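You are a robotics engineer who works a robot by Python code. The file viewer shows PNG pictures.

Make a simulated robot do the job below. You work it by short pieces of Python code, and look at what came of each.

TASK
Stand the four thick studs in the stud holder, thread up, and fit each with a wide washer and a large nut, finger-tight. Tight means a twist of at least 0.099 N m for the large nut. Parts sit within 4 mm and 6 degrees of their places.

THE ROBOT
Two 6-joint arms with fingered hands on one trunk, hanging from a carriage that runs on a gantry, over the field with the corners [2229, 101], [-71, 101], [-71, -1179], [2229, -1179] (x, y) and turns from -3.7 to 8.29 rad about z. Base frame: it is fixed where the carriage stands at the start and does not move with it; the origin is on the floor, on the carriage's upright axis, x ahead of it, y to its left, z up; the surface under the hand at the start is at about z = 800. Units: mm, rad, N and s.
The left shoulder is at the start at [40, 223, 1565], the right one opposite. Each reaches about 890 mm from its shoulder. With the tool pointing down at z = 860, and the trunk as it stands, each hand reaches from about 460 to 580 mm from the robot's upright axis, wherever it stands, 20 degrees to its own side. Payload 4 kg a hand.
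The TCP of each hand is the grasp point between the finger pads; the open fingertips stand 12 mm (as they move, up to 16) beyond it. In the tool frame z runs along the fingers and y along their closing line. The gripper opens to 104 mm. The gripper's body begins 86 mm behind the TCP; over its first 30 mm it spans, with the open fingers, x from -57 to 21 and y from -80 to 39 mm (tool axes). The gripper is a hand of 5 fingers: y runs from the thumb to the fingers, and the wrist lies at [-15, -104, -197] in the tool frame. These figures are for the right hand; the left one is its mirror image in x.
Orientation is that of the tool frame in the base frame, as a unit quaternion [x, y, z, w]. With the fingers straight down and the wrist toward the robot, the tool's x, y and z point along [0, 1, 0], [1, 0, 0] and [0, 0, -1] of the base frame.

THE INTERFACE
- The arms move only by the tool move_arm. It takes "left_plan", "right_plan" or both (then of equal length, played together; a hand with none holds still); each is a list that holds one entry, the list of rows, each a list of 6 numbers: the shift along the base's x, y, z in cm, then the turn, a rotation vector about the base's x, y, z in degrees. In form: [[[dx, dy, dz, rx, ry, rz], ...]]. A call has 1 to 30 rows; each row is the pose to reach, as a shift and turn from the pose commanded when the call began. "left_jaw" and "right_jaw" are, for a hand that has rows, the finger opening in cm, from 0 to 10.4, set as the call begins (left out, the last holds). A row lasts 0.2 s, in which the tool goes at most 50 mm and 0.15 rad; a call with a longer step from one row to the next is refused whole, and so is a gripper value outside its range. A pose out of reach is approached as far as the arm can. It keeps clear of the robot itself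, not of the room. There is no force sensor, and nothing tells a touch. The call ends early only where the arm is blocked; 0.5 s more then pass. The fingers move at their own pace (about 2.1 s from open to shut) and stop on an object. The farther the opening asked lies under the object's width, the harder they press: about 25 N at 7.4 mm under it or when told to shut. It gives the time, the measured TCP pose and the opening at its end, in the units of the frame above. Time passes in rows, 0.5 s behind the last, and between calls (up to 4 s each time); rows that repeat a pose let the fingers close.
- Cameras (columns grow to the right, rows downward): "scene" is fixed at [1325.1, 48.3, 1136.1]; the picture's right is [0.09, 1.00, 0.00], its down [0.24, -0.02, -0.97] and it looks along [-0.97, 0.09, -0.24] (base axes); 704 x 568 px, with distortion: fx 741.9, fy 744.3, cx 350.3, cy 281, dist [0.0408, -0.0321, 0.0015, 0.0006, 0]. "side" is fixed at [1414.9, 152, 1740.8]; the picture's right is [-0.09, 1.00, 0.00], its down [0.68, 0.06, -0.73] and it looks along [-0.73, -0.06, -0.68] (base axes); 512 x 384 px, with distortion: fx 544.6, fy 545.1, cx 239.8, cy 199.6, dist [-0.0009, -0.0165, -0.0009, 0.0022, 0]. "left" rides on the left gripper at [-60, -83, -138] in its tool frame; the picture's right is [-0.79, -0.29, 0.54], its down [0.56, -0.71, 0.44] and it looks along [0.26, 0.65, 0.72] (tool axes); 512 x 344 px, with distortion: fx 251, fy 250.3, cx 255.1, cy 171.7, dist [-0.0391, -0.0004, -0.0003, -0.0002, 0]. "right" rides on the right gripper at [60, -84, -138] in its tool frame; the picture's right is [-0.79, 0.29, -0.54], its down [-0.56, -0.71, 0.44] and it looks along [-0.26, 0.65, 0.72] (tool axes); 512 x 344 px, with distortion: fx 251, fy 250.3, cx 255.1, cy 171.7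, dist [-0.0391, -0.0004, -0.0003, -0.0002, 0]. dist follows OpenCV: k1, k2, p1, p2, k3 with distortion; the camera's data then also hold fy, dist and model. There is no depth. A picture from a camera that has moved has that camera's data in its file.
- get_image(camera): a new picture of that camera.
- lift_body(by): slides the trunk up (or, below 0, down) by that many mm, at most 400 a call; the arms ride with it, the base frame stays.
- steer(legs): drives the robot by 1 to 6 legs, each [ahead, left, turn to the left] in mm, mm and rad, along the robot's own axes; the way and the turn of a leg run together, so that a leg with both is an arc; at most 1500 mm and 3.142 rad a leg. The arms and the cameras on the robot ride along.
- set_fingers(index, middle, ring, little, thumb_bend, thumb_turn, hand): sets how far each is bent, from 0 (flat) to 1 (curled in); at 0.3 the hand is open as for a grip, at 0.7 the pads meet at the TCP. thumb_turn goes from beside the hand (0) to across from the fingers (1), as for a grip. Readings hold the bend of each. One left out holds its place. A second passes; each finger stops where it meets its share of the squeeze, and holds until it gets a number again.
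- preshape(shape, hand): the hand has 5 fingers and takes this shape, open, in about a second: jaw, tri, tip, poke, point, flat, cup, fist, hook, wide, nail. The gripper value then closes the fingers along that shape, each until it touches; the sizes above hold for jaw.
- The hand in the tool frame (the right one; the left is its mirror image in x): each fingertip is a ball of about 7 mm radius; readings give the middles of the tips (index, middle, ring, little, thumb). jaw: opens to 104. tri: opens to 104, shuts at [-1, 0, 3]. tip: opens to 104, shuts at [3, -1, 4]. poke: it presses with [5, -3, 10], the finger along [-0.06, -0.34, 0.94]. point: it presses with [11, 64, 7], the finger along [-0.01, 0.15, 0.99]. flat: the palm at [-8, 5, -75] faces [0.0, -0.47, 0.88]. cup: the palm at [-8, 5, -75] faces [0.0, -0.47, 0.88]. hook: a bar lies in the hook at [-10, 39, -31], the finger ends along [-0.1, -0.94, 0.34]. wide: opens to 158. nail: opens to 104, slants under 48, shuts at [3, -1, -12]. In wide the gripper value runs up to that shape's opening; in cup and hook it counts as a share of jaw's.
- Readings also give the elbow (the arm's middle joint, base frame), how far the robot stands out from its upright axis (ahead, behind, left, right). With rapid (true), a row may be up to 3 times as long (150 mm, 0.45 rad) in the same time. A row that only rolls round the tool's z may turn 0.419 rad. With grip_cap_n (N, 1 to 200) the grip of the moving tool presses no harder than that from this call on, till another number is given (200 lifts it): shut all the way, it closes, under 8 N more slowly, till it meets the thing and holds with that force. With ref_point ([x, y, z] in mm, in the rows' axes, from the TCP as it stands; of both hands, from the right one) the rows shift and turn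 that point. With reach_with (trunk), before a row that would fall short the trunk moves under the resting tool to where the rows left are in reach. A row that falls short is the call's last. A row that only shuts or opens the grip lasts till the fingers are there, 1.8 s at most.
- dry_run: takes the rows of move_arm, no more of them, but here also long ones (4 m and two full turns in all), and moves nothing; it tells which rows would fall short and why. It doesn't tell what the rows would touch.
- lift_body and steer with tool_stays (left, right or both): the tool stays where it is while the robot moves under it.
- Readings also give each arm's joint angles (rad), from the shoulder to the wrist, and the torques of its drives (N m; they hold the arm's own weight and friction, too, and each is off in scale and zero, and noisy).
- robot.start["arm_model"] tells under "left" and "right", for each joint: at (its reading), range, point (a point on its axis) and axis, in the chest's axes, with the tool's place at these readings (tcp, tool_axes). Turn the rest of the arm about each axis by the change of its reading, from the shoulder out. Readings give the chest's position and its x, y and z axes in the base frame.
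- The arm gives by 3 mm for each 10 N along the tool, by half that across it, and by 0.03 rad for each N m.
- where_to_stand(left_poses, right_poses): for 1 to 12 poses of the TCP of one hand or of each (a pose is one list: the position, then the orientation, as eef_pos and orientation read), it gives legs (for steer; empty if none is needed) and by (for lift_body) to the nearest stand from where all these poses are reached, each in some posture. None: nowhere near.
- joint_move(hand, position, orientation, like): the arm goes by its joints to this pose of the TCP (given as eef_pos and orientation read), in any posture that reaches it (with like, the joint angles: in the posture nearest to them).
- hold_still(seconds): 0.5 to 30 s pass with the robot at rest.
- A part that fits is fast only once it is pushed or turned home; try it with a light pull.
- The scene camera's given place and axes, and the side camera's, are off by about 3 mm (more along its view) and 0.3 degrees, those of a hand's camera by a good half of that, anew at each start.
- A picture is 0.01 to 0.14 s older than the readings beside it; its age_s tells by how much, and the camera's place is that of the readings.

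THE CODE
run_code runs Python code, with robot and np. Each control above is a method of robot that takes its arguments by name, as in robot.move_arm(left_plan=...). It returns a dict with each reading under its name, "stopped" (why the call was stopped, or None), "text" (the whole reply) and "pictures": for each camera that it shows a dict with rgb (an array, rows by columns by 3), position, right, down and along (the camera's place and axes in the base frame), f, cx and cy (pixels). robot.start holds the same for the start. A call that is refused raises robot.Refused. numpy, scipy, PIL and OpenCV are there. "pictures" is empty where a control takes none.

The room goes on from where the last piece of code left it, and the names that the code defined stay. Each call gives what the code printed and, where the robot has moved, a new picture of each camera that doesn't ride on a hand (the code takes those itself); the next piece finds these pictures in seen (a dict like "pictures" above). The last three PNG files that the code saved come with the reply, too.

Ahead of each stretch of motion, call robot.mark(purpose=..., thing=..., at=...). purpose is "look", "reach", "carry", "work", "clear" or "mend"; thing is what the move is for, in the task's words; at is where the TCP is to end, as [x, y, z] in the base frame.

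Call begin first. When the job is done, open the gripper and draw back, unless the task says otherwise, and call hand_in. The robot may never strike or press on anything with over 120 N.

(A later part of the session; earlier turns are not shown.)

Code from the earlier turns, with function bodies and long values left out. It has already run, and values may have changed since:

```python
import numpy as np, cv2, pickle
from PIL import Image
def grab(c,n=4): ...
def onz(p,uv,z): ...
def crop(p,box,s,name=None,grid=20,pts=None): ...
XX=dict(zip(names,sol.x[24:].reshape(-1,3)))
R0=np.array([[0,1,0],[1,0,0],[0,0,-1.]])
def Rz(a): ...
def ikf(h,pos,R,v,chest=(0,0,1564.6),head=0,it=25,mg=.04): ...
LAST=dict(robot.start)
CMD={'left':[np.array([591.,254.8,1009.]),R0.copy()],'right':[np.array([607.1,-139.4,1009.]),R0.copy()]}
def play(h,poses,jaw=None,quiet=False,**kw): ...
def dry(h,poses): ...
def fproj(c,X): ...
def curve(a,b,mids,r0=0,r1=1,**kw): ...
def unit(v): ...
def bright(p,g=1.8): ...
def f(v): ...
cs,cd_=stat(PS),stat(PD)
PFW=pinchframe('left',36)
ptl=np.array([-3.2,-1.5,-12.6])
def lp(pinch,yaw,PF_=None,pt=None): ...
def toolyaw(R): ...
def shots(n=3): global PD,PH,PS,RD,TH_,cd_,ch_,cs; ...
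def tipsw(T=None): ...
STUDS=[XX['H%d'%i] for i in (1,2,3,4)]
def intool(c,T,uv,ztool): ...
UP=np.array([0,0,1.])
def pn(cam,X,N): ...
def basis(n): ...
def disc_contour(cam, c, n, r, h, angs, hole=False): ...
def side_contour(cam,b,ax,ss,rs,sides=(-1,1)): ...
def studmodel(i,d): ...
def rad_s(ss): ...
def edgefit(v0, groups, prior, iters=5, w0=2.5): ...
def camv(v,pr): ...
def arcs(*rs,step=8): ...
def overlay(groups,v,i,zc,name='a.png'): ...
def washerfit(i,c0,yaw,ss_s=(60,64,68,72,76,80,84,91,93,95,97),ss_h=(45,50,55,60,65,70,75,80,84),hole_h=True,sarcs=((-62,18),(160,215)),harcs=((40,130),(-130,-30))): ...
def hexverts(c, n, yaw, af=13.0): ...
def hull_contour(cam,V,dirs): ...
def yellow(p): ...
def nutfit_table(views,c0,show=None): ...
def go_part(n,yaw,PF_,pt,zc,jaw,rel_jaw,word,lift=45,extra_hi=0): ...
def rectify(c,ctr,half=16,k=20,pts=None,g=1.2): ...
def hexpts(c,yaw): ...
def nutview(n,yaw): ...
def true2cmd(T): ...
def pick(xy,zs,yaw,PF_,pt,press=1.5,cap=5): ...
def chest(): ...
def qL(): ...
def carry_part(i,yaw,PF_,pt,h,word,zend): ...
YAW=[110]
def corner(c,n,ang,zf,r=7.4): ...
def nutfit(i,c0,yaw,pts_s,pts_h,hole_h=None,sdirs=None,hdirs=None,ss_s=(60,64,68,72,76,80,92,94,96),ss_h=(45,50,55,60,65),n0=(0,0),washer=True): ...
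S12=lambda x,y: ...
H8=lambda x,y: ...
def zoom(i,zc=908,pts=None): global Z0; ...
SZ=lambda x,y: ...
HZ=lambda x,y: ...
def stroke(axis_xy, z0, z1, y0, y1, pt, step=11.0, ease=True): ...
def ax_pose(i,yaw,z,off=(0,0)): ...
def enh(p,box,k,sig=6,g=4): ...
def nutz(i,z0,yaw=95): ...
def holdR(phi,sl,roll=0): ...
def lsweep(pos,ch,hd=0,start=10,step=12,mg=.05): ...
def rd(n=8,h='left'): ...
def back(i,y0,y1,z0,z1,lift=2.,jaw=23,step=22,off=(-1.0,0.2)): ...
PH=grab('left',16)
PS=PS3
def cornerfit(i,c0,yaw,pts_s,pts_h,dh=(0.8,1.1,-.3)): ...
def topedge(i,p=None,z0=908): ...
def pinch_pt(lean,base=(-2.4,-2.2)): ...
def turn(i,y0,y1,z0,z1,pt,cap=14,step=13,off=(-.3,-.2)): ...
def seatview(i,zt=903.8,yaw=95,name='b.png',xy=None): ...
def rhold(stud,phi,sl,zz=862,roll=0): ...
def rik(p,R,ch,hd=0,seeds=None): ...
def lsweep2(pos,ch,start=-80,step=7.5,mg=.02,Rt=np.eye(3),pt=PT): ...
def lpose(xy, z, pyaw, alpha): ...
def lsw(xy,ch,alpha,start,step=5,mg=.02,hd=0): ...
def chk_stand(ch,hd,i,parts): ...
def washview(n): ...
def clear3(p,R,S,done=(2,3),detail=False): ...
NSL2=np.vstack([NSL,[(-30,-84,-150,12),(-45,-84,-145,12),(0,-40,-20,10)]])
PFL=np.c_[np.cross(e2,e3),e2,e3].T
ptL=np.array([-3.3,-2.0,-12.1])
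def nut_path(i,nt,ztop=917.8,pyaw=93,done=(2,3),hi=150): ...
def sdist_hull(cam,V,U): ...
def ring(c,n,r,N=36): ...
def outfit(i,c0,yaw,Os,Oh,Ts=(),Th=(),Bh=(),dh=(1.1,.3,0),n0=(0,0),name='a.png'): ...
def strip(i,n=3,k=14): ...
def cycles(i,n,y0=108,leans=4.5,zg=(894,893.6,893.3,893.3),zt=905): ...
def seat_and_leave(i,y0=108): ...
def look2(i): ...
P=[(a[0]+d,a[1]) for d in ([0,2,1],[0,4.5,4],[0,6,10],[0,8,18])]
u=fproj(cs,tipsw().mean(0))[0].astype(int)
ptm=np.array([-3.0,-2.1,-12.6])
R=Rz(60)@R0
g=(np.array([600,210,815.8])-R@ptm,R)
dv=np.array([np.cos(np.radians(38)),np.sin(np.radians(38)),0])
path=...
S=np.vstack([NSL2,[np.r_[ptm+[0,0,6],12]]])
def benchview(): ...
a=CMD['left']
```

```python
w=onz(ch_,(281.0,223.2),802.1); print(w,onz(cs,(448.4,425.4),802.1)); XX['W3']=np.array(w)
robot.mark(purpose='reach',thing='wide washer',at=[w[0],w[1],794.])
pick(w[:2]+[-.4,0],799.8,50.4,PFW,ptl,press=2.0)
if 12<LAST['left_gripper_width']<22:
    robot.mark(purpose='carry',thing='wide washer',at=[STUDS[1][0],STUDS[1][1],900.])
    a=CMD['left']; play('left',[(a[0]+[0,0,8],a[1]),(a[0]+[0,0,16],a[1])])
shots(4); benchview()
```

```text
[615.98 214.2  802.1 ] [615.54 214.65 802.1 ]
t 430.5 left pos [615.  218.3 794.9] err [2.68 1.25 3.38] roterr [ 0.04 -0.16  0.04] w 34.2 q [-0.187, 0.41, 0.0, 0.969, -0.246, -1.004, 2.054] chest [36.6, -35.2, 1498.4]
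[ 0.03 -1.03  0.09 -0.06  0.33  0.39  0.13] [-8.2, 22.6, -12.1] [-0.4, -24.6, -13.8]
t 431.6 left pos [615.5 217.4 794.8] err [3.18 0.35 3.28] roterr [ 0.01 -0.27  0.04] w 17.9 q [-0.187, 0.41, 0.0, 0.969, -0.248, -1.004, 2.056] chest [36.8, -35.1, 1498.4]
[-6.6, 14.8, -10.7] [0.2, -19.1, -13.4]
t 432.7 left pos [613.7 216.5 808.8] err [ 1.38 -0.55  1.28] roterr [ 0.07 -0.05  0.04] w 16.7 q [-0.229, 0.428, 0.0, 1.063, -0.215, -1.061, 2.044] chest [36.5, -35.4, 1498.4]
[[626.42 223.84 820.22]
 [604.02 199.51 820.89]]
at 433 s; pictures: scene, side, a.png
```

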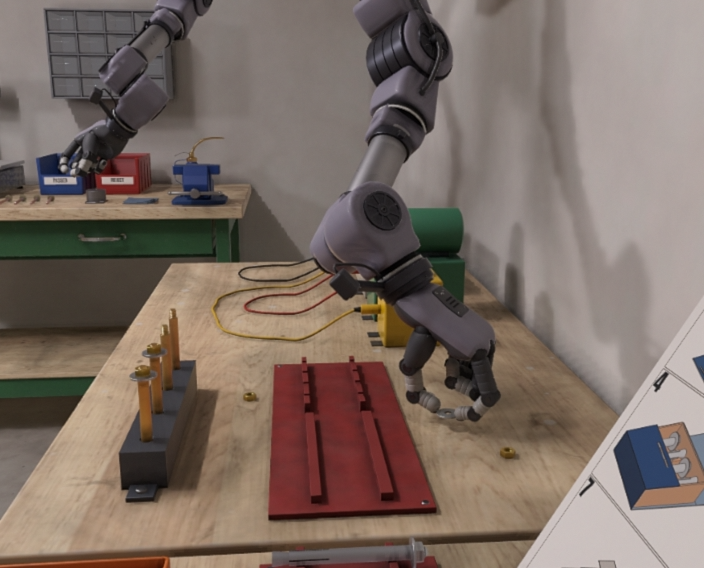

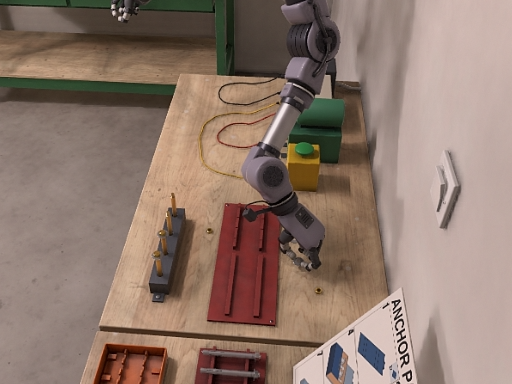

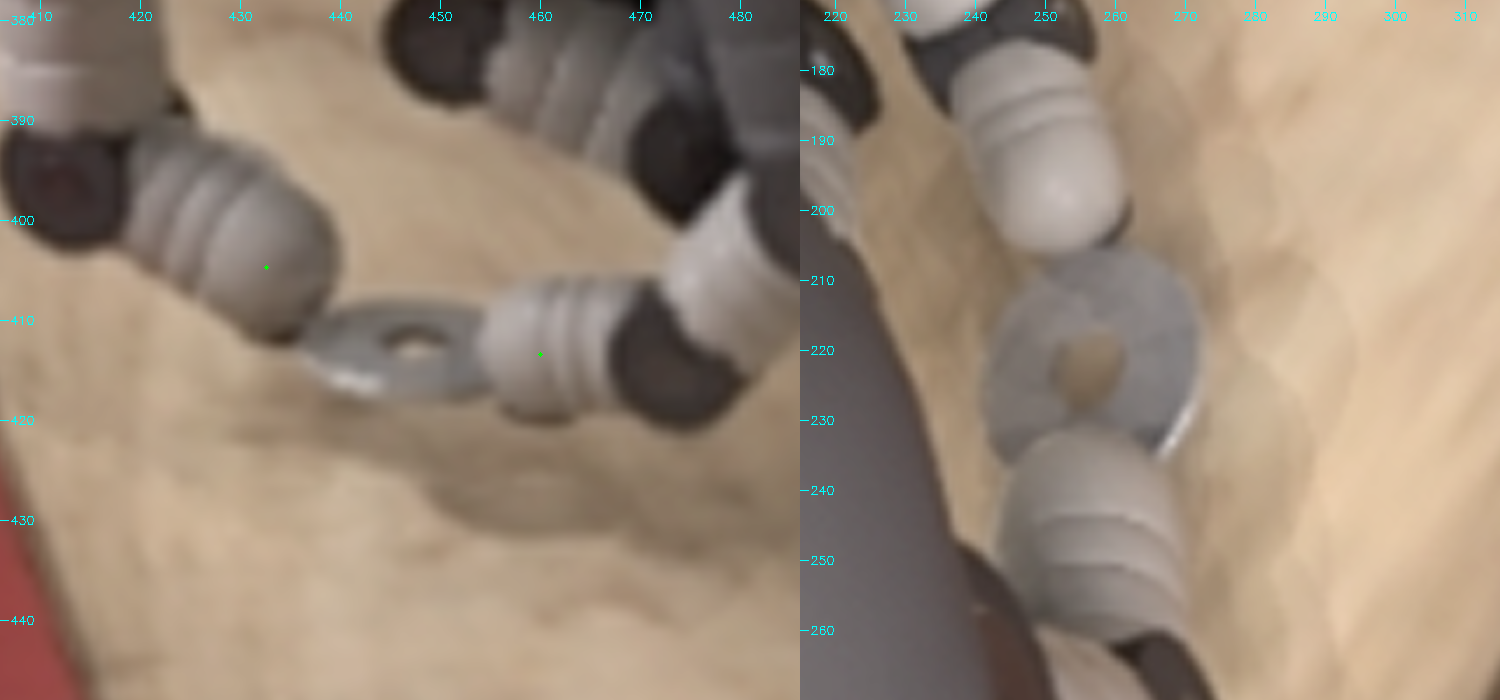

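```python
wt=intool(ch_,TH_,(256.3,222.4),-6.4); print(wt)
carry_part(1,80,PFW,wt+[-3.6,1.8,-1.0],8.0,'wide washer',-6); YAW[0]=89.6
c,n,top,Tt=washerfit(1,TH_[0]+TH_[1]@(wt+[0,1,-.3]),80,ss_s=(68,72,76,80,84,91,93,95),hole_h=False)
```

```text
[-0.93 -2.33 -6.4 ]
[31, 39, 46, 49, 59, 68, 74, 70, 45, 22, 10, 1, -6] every row is in reach
(np.float64(-1.8343987293368542), np.float64(2.37793930904146))
t 435.8 left pos [569.7 -78.7 906.9] err [0.19 1.2  0.3 ] roterr [-0.23 -0.11 -0.05] w 16.8 q [0.269, -0.002, 0.0, 1.087, -0.442, -1.829, 2.375] chest [36.5, -35.4, 1498.4]
[-7.2, 12.5, -11.4] [-1.4, -18.4, -13.6]
hand d [ 0.34 -0.75 -0.29 -0.    0.01  0.  ] stud top [573.63 -80.21 906.  ] washer-top [-1.37 -2.17  8.68] tilt [-2.62 -3.24] in tool [-1.52 -3.02 -7.33] [12.   11.75  4.3 ]
at 436 s; pictures: scene, side, a.png
```

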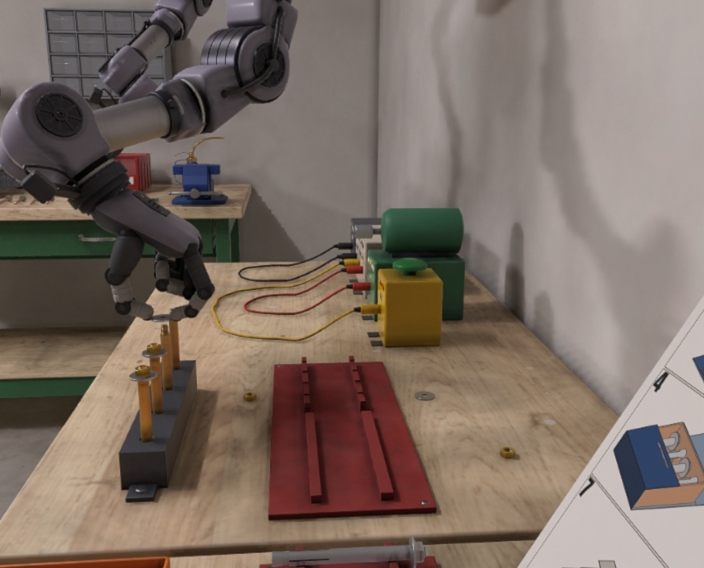

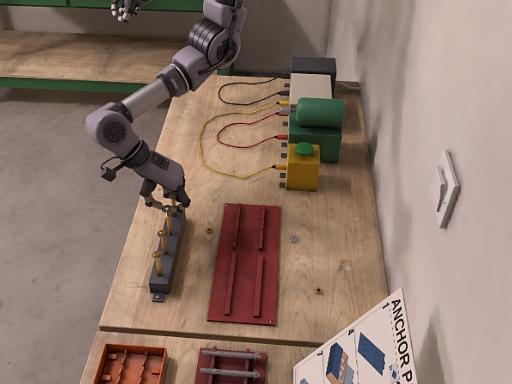

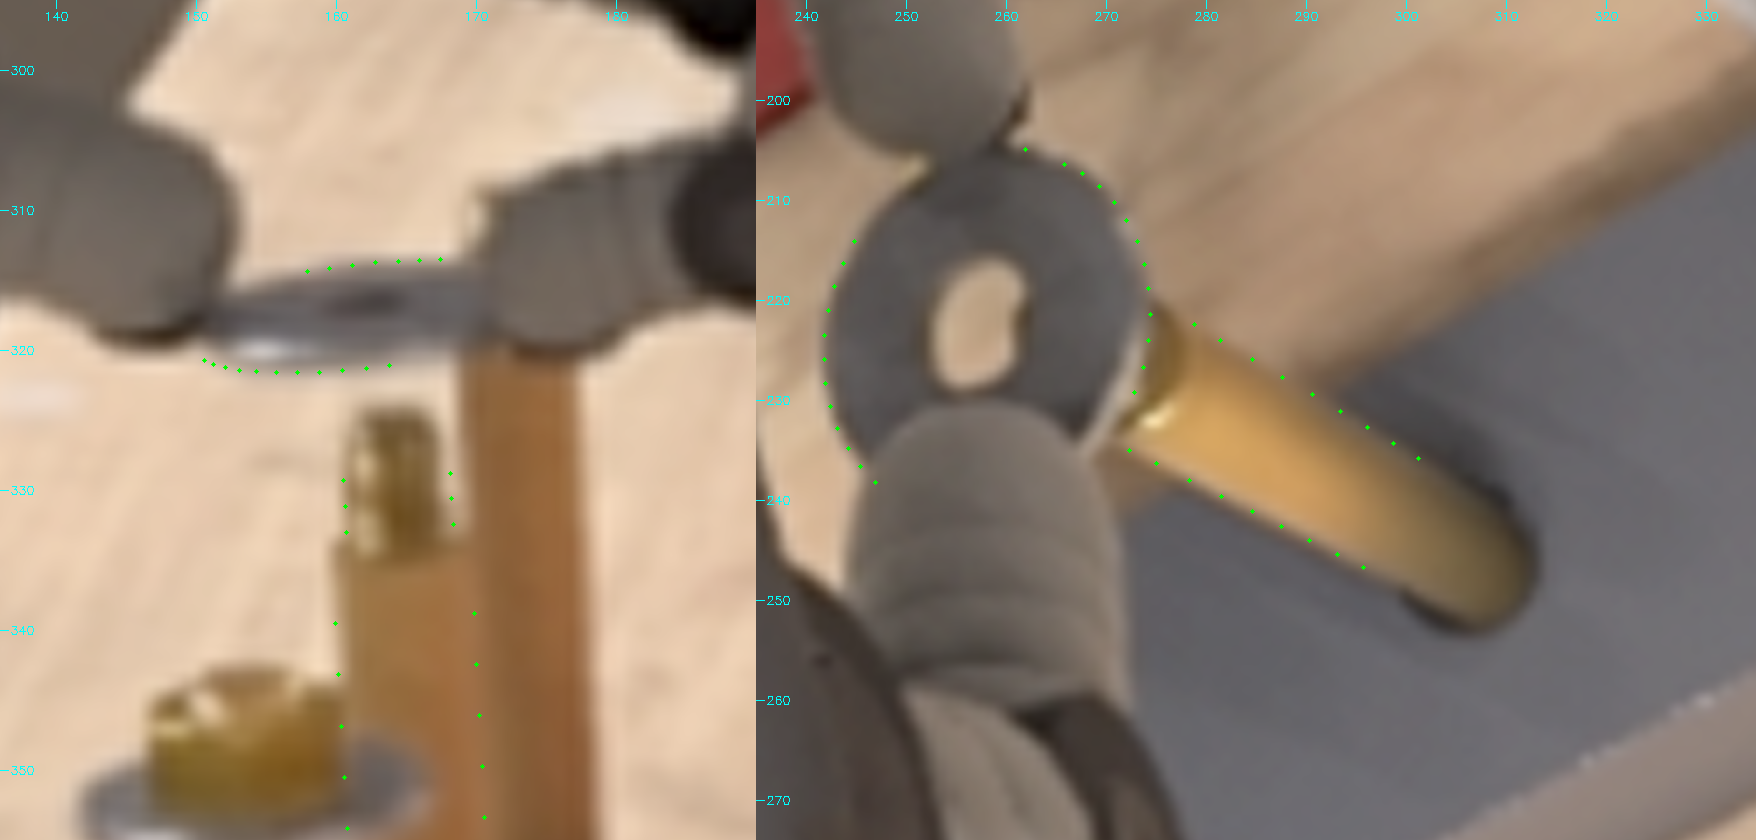

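```python
a=CMD['left']; d=np.array([1.0,2.1,-6.2]); T0=TH_
play('left',[(a[0]+d*[.8,.8,.3],a[1]),(a[0]+d*[1,1,.7],a[1]),(a[0]+d,a[1])]); shots(5); print(TH_[0]-T0[0])
c,n,top,Tt=washerfit(1,c+[1.3,2.1,-5.3],80,ss_s=(68,72,76,80,84,91,93,95),hole_h=False)
```

```text
t 436.7 left pos [572.7 -76.9 901. ] err [2.19 0.9  0.6 ] roterr [-0.34 -0.11 -0.05] w 16.8 q [0.272, 0.003, 0.0, 1.063, -0.435, -1.808, 2.381] chest [36.5, -35.3, 1498.4]
[ 2.06  2.05 -6.09]
hand d [ 1.32 -1.43 -1.32  0.01 -0.01 -0.  ] stud top [573.8  -80.14 906.  ] washer-top [ 1.47 -0.34  2.17] tilt [-4.69  3.07] in tool [-1.48 -2.5  -7.93] [11.97 11.72  4.3 ]
at 437 s; pictures: scene, side, a.png
```

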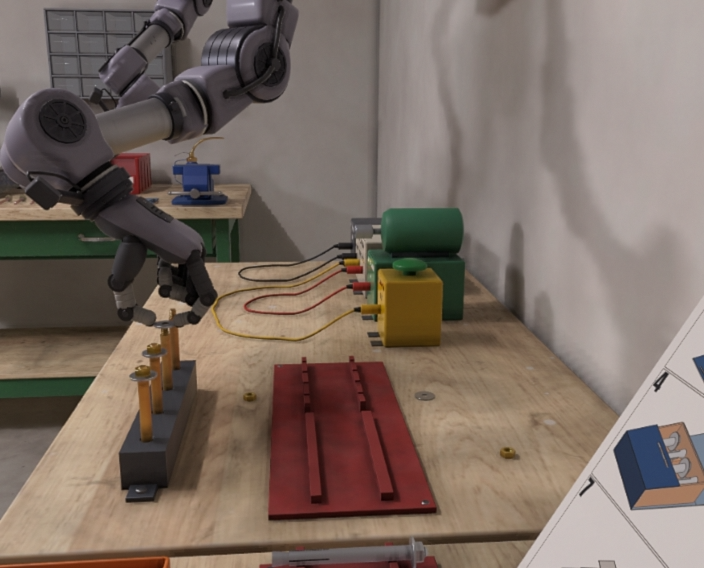

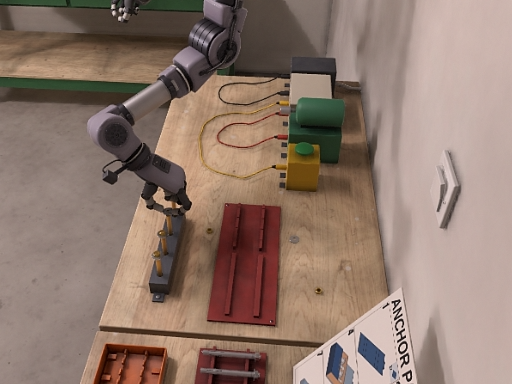

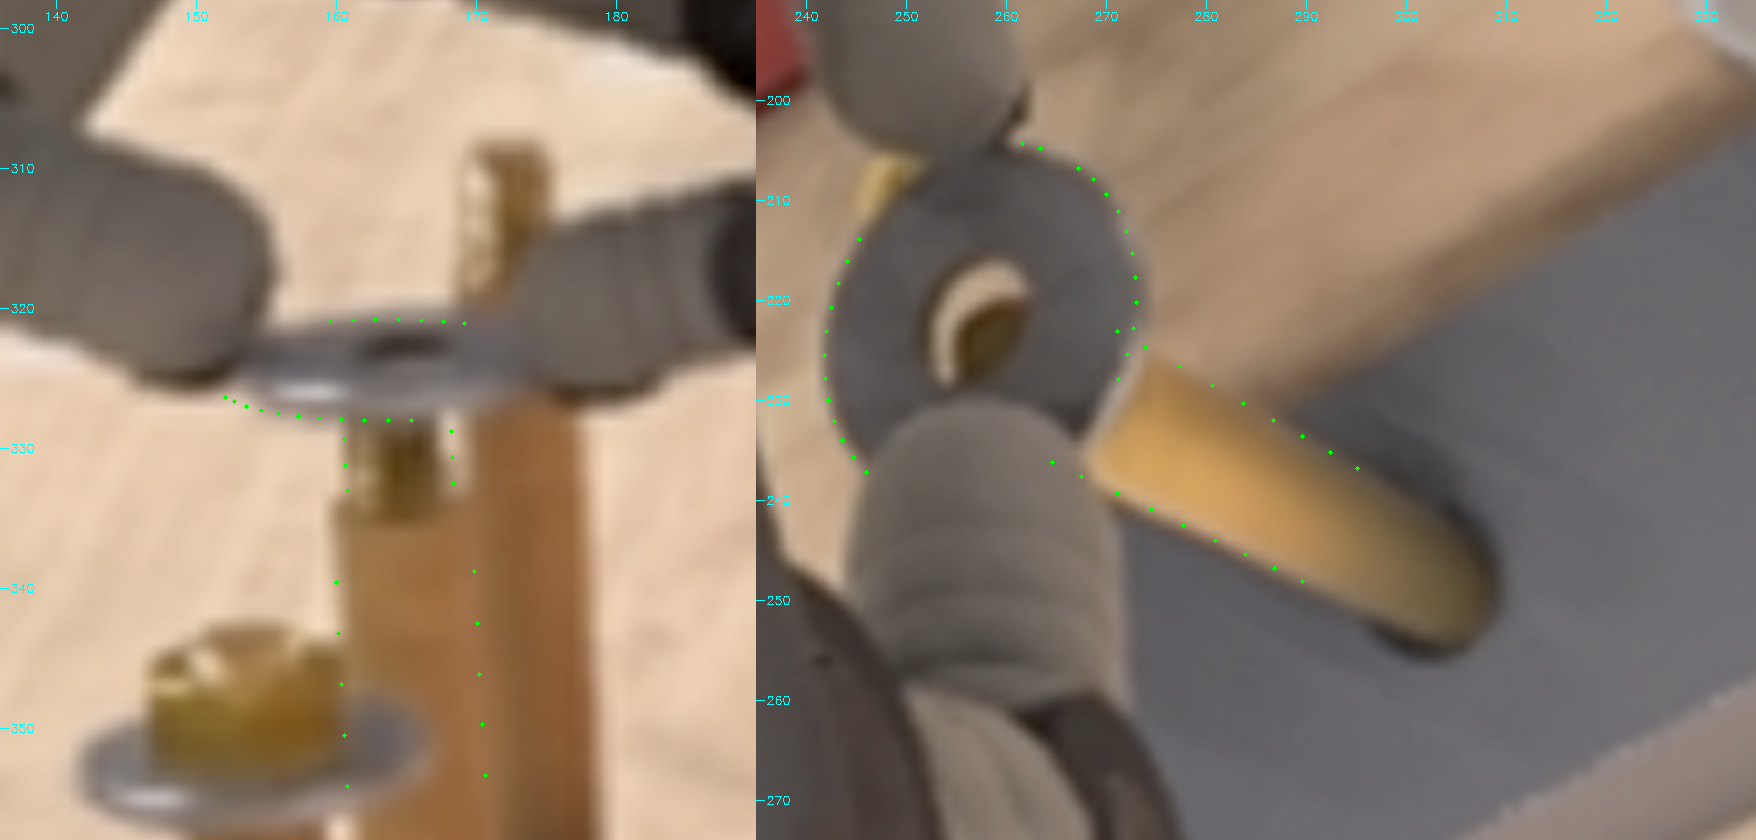

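```python
shots(14); top0=np.r_[STUDS[1][:2],906.]
for cam in (cs,ch_): print(np.round([fproj(cam,top0+d)[0]-fproj(cam,top0)[0] for d in np.eye(3)],2).tolist())
r_=ring(top0,UP,3.0,16); uh=fproj(ch_,r_); print(uh.min(0)-uh.mean(0),uh.max(0)-uh.mean(0))
Image.fromarray(np.hstack([crop(bright(PS,1.4),(150,314,178,340),30,None,2),crop(bright(PH,1.8),(246,210,272,236),30,None,2)])).save('a.png')
```

```text
[[-0.15, 0.29], [0.98, -0.02], [-0.05, -0.92]]
[[1.23, -0.79], [-0.47, -1.29], [-0.82, -0.43]]
[-3.94 -4.48] [3.98 4.53]
at 437 s; pictures: a.png
```

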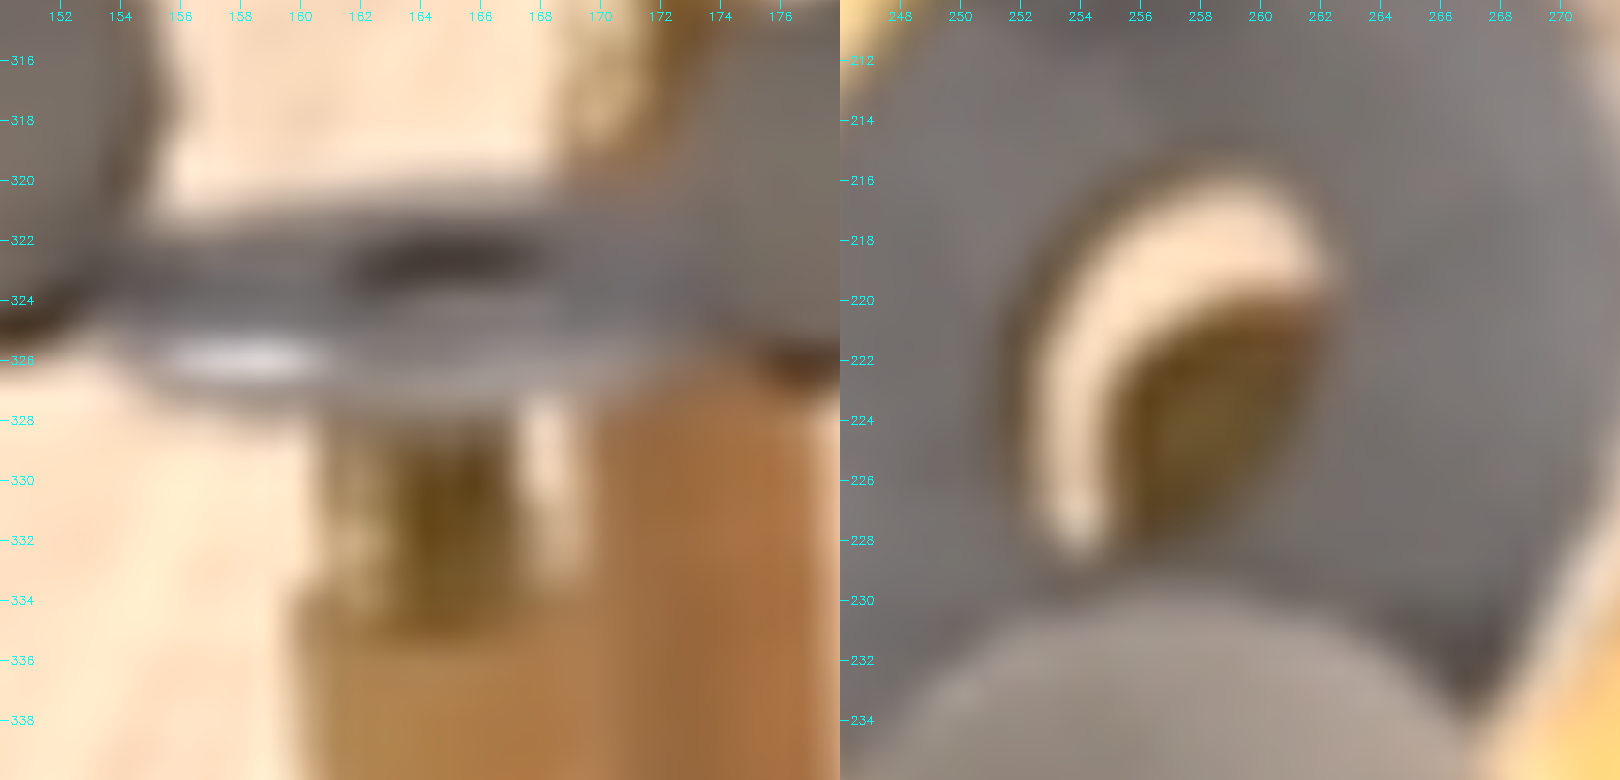

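```python
a=CMD['left']; d=np.array([-.5,-1.6,0]); T0=TH_
play('left',[(a[0]+d,a[1])]); shots(12); print(TH_[0]-T0[0])
def holeview(i):
    u=np.round(fproj(cs,np.r_[STUDS[i][:2],906.])[0]).astype(int); print('tip px',fproj(cs,np.r_[STUDS[i][:2],906.])[0])
    Image.fromarray(np.hstack([crop(bright(PS,1.4),(u[0]-14,u[1]-11,u[0]+14,u[1]+15),30,None,2),crop(bright(PH,1.8),(246,210,272,236),30,None,2)])).save('a.png')
holeview(1)
```

```text
t 437.2 left pos [571.2 -79.1 901.9] err [1.19 0.3  1.5 ] roterr [-0.34 -0.11 -0.05] w 16.8 q [0.274, 0.0, 0.0, 1.061, -0.436, -1.808, 2.384] chest [36.5, -35.4, 1498.4]
[-1.15 -2.57 -0.14]
tip px [163.79 324.91]
at 437 s; pictures: scene, side, a.png
```

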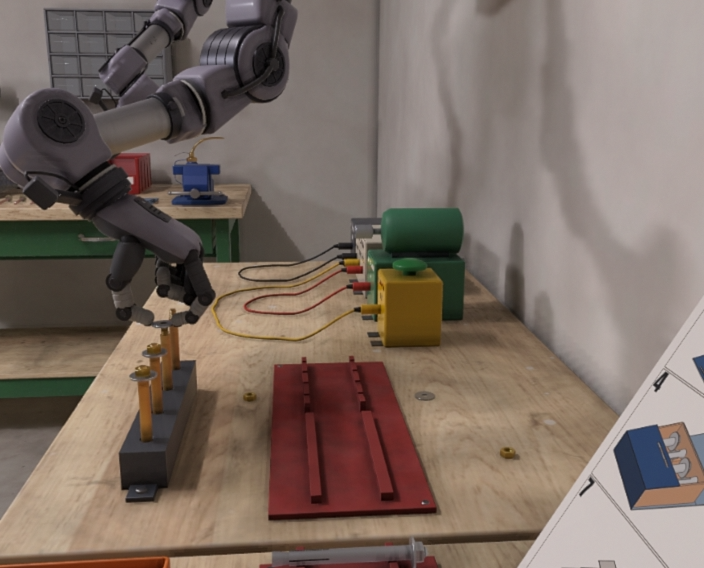

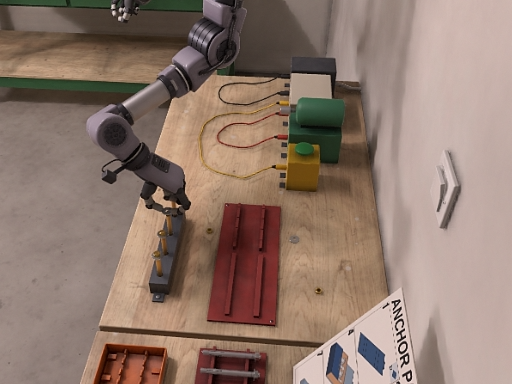

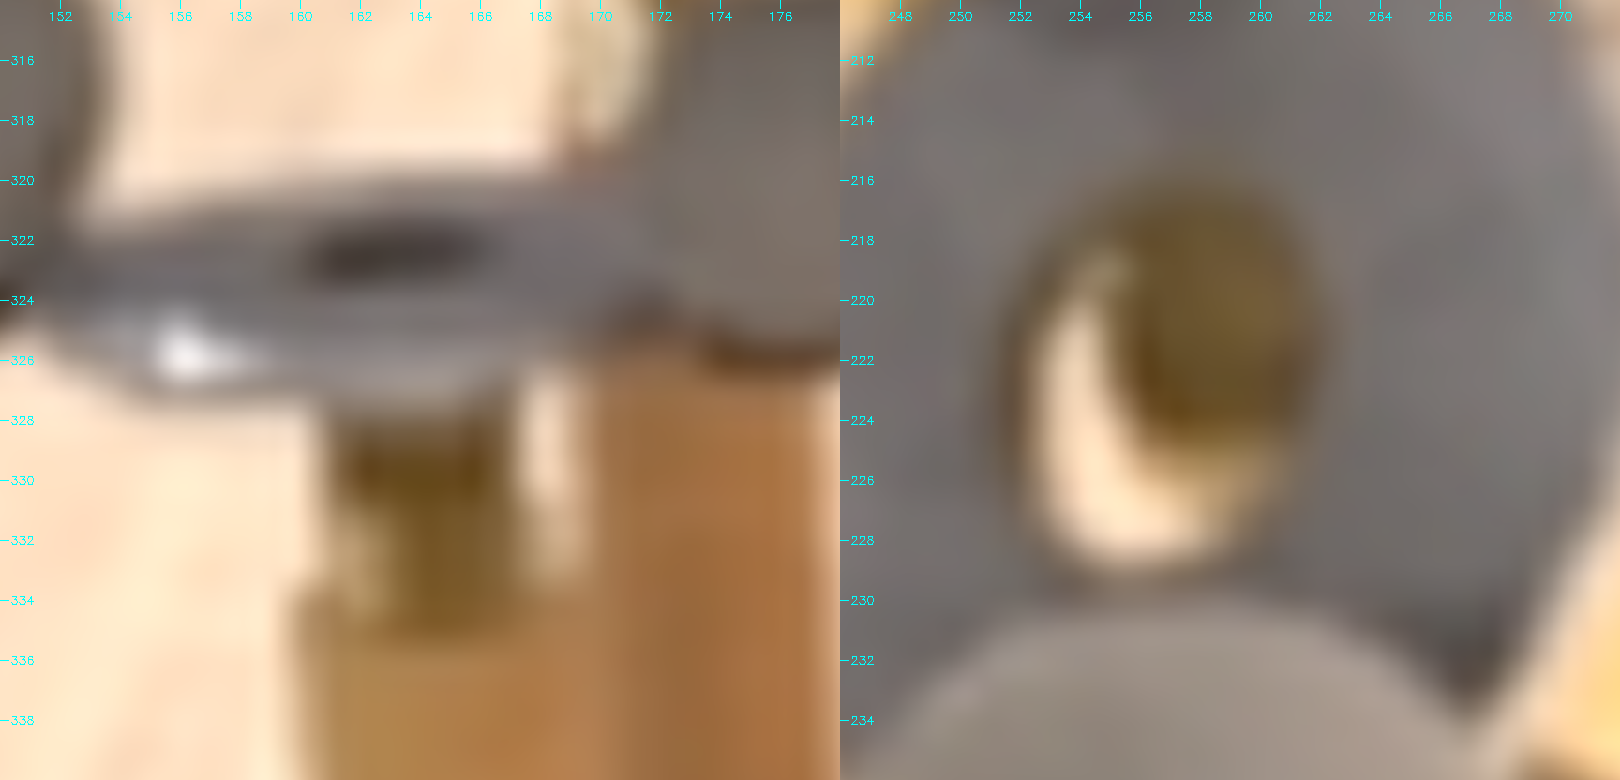

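```python
a=CMD['left']; d=np.array([.3,.7,-2.2]); T0=TH_
play('left',[(a[0]+d*[1,1,0],a[1]),(a[0]+d*[1,1,.5],a[1]),(a[0]+d,a[1])]); shots(12); print(TH_[0]-T0[0]); holeview(1)
```

```text
t 438.1 left pos [570.6 -78.1 900.5] err [0.29 0.6  2.3 ] roterr [-0.34 -0.11 -0.05] w 16.4 q [0.274, 0.002, 0.0, 1.054, -0.435, -1.803, 2.386] chest [36.5, -35.3, 1498.4]
[ 0.28  1.51 -1.84]
tip px [163.79 324.91]
at 438 s; pictures: scene, side, a.png
```

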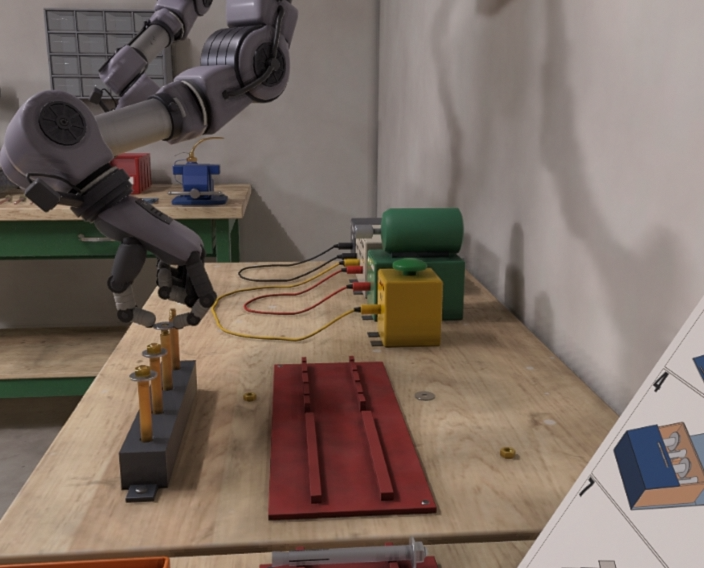

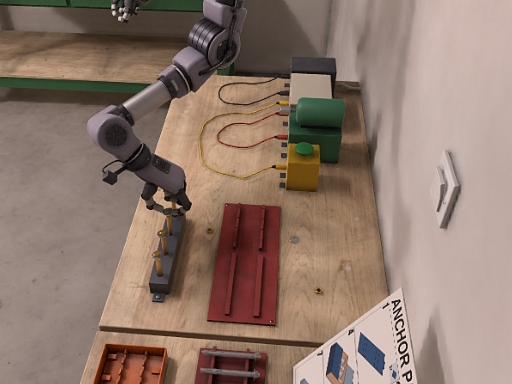

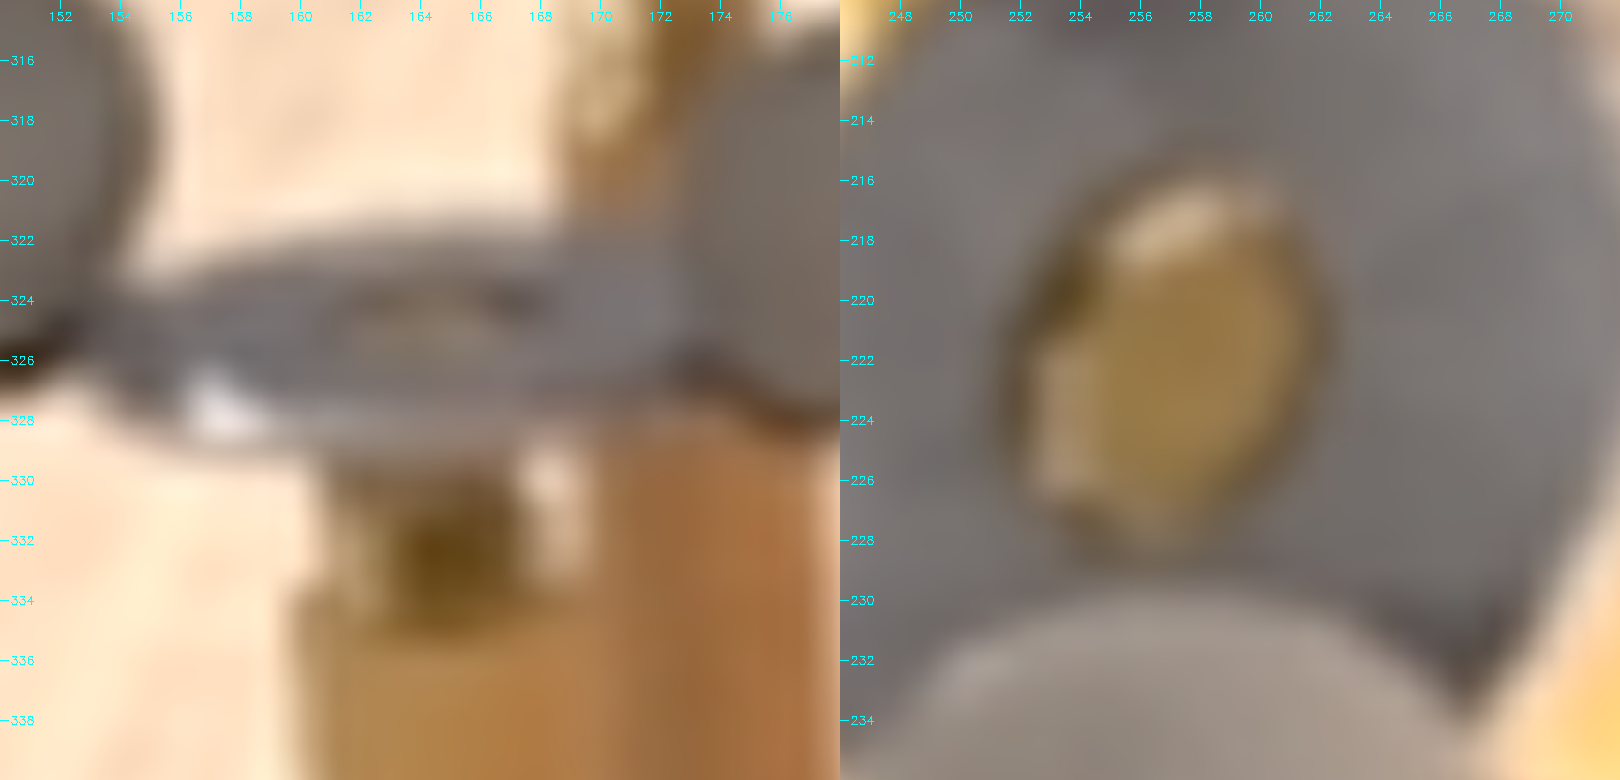

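```python
a=CMD['left']; d=np.array([0,-.2,-8.2])
play('left',[(a[0]+d*[1,1,k],a[1]) for k in (.2,.45,.75,1)]); grab('left',1); shots(4); zoom(1,900)
for yw in (-8,22,52):
    p,R=lp([XX['N3'][0],XX['N3'][1],805],yw,PFL,ptL); v,e=ikf('left',p,R,[-.4,.5,1.,-.3,-.6,1.7],*chest(),60,0); print(yw,round(e,1),np.round(v,2))
```

```text
t 439.3 left pos [572.3 -78.6 892.5] err [1.99 0.3  2.5 ] roterr [-0.34 -0.11 -0.05] w 15.4 q [0.283, 0.0, 0.0, 1.016, -0.433, -1.775, 2.398] chest [36.6, -35.3, 1498.4]
-8 22.7 [-0.16  0.56  0.48 -0.8  -0.01  1.97]
22 0.0 [-0.09  0.5   0.62 -0.4  -0.53  1.92]
52 0.1 [ 0.17  0.46  0.36 -0.29 -0.8   2.13]
at 439 s; pictures: scene, side, a.png
```

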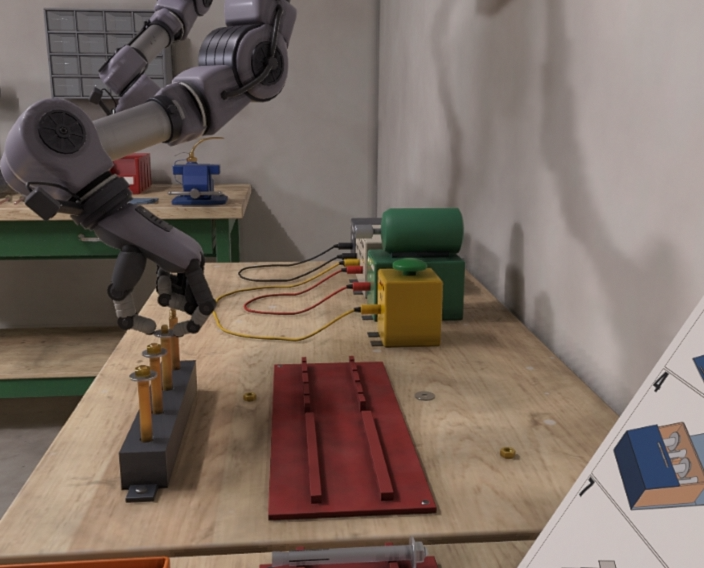

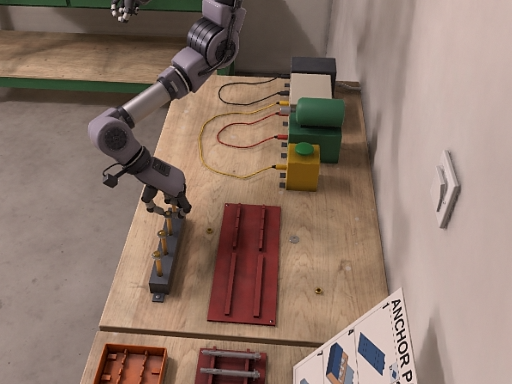

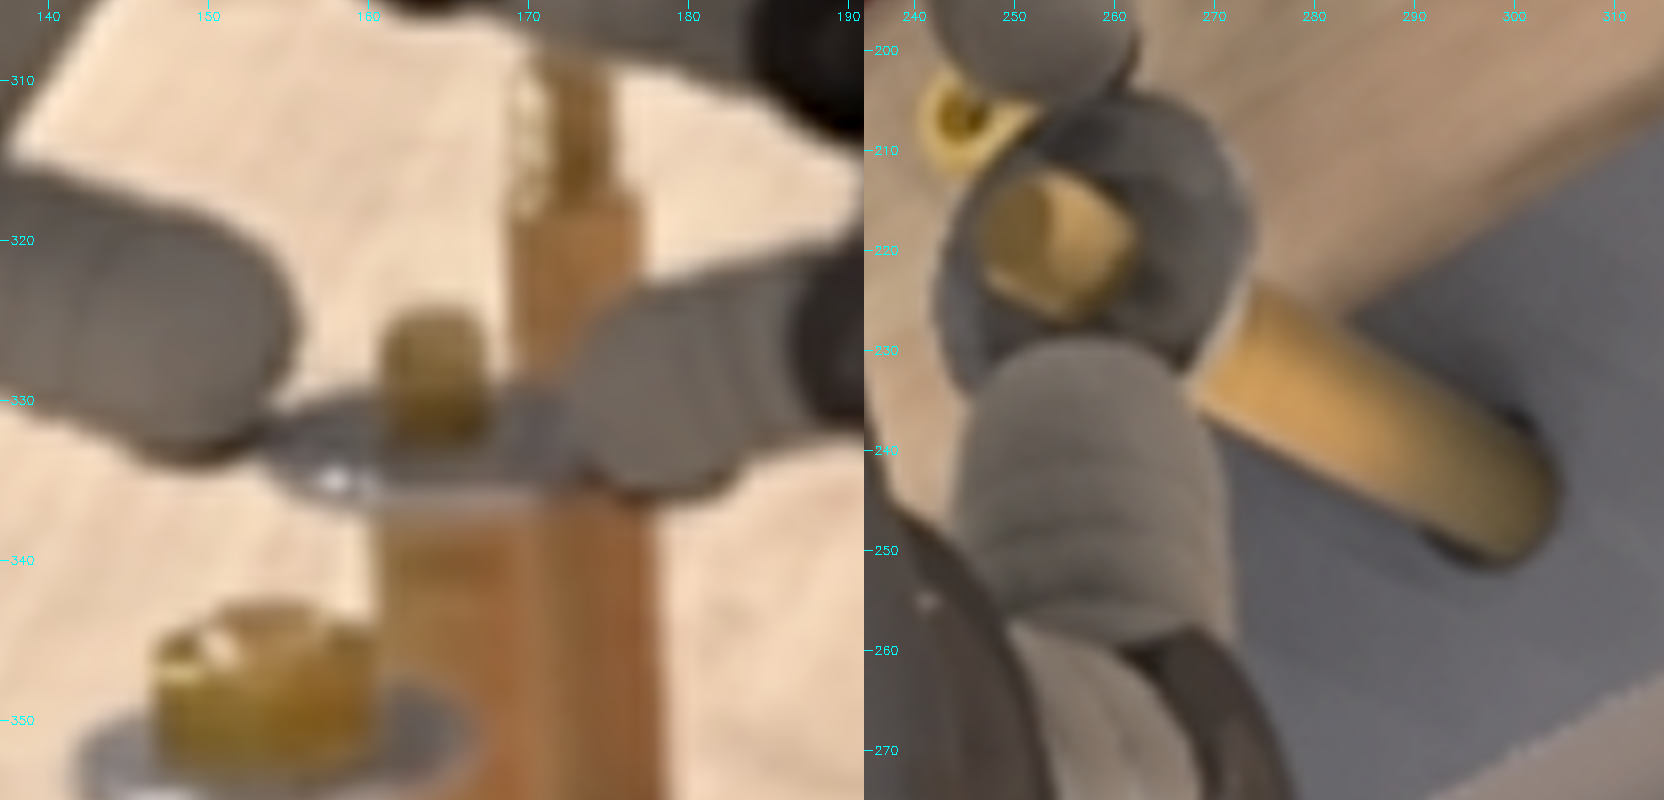

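```python
e2=unit(np.array([-7.0,22.0,.6])); e3=unit(np.array([0,0,1.])-e2*e2[2]); PFL=np.c_[np.cross(e2,e3),e2,e3].T
robot.mark(purpose='clear',thing='wide washer',at=(CMD['left'][0]+[0,0,30]).tolist())
path=go_part('N3',46,PFL,ptL,799.8+7.2+20,23,26,'large nut',lift=45)
print([round(clear3(p,R,NSL2,(1,2,3))) for p,R in path])
assert min(clear3(p,R,NSL2,(1,2,3)) for p,R in path[2:])>8
play('left',path); YAW[0]=toolyaw(CMD['left'][1])
shots(4); nutview('N3',52)
```

```text
13 [0, 18, 39, 68, 97, 96, 89, 82, 78, 76, 69, 65, 60] every row is in reach
[5, 21, 34, 60, 86, 96, 89, 82, 75, 71, 63, 58, 53]
t 443.8 left pos [681.2 261.  815. ] err [1.18 0.06 0.07] roterr [-0.33  0.08  0.33] w 26.3 q [-0.03, 0.525, 0.0, 0.738, -0.094, -0.93, 1.957] chest [36.5, -35.4, 1498.4]
tips [[696.72 275.72 827.7 ]
 [672.18 242.43 829.11]] nut [681.87 257.45 806.78] tool-cmd [1.04 0.3  0.62]
at 444 s; pictures: scene, side, a.png
```

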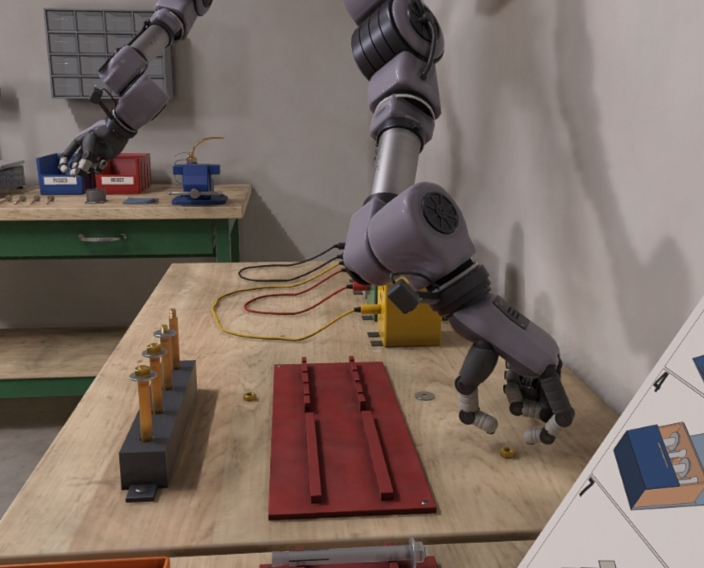

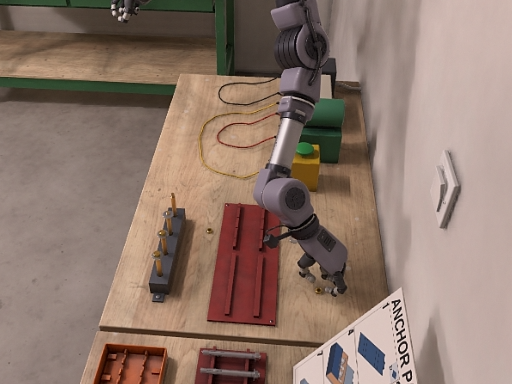

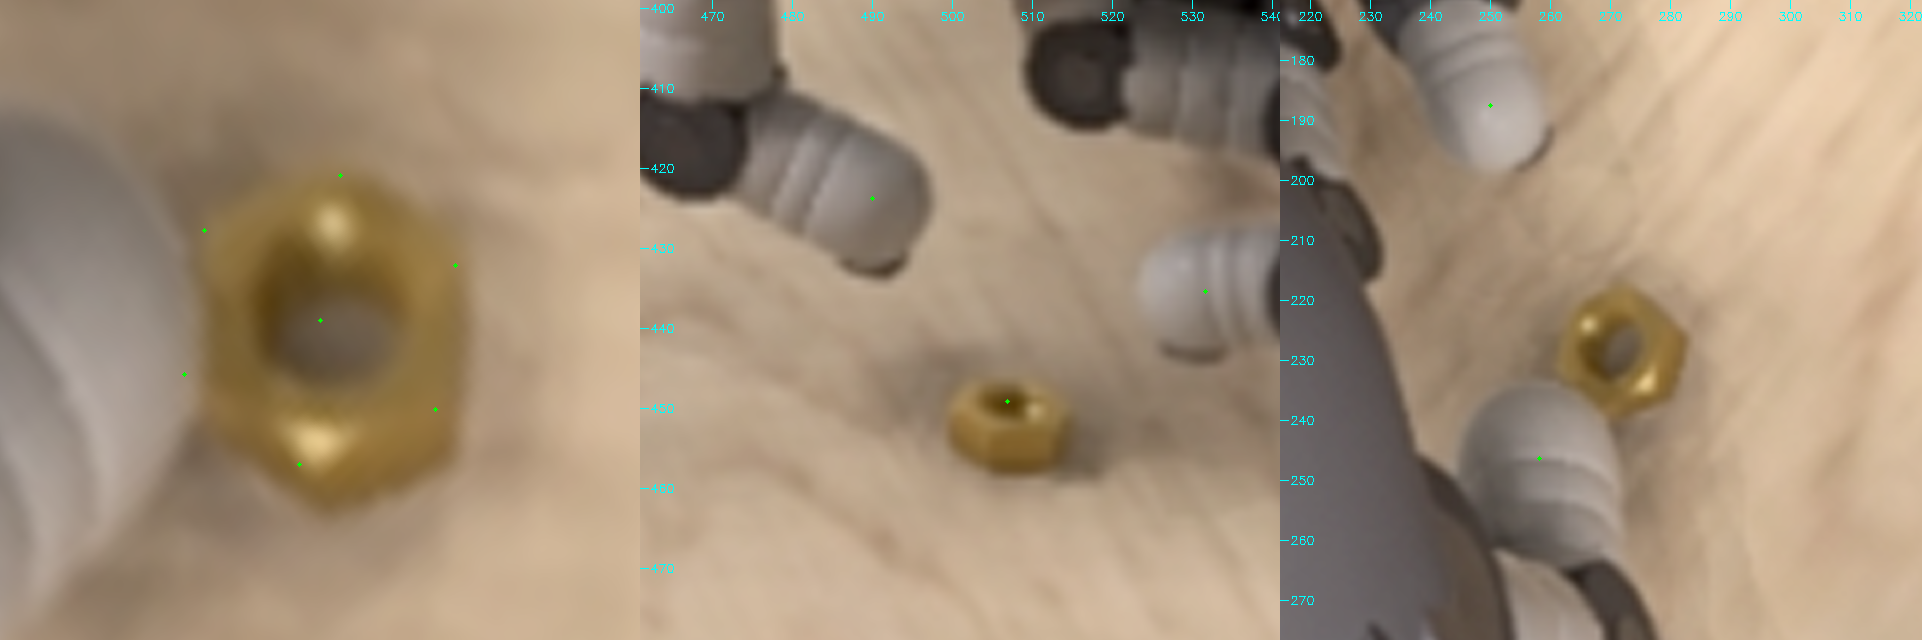

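```python
g=true2cmd(lp([XX['N3'][0]+.1,XX['N3'][1]+.3,799.8+7.2-2.8],52,PFL,ptL)); txt=dry('left',[g]).split('\n')[0]; print(txt); assert txt.startswith('every')
pick(XX['N3'][:2]+[.1,.3],799.8,52,PFL,ptL,press=2.8,cap=3)
PHp=grab('left',1); w=LAST['left_gripper_width']
if 6<w<11.5:
    nt=np.array([-2.4,-2.8,-12.3]); path=nut_path(1,nt,ztop=920.5,pyaw=93,done=(1,2,3),hi=110)
    S=np.vstack([NSL2,[np.r_[nt+[0,0,3],7]]]); assert min(clear3(p,R,S,(1,2,3)) for p,R in path[:-3])>6
    robot.mark(purpose='carry',thing='large nut',at=(path[-1][0]-[0,0,9]).tolist())
    play('left',path); YAW[0]=toolyaw(CMD['left'][1]); print(LAST['left_fingertips'][0],LAST['left_fingertips'][4])
crop(bright(PHp,1.3),(235,195,285,245),12,'b.png',5)
def nutzoom(i,zc=913,g=1.6):
    u=np.round(fproj(cs,np.r_[STUDS[i][:2],zc])[0]).astype(int)
    Image.fromarray(np.hstack([crop(bright(PS,g),(u[0]-15,u[1]-10,u[0]+15,u[1]+20),28,None,5),crop(bright(PH,g),(240,206,276,242),23.34,None,5)[:840]])).save('a.png')
shots(10); nutzoom(1)
```

```text
every row is in reach
t 445.3 left pos [682.9 261.8 793.7] err [4.18 1.08 2.19] roterr [-0.5   0.03 -0.13] w 27.0 q [0.173, 0.475, 0.0, 0.368, -0.236, -0.799, 2.075] chest [36.6, -35.2, 1498.5]
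[ 0.7  -2.16  0.02 -1.16  0.73  0.55 -0.04] [-7.7, 19.8, -12.3] [1.4, -21.5, -13.9]
t 446.4 left pos [684.2 262.1 795.3] err [5.48 1.38 3.79] roterr [-0.27 -0.01 -0.02] w 9.6 q [0.175, 0.475, 0.0, 0.365, -0.237, -0.799, 2.075] chest [37.0, -35.1, 1498.4]
[-7.0, 8.5, -10.8] [0.0, -15.6, -13.5]
17 [45, 47, 54, 66, 74, 76, 81, 82, 88, 93, 89, 67, 49, 30, 21, 10, 5] every row is in reach
(np.float64(-1.9619924693682051), np.float64(2.7133995597742504))
t 450.2 left pos [570.3 -78.4 910.2] err [ 0.71 -0.03  1.95] roterr [-0.11  0.06 -0.03] w 5.8 q [0.377, 0.038, 0.0, 0.958, -0.241, -1.946, 2.709] chest [36.5, -35.4, 1498.4]
[-6.7, 6.6, -10.9] [-0.7, -15.4, -13.7]
at 450 s; pictures: scene, side, b.png, a.png
```

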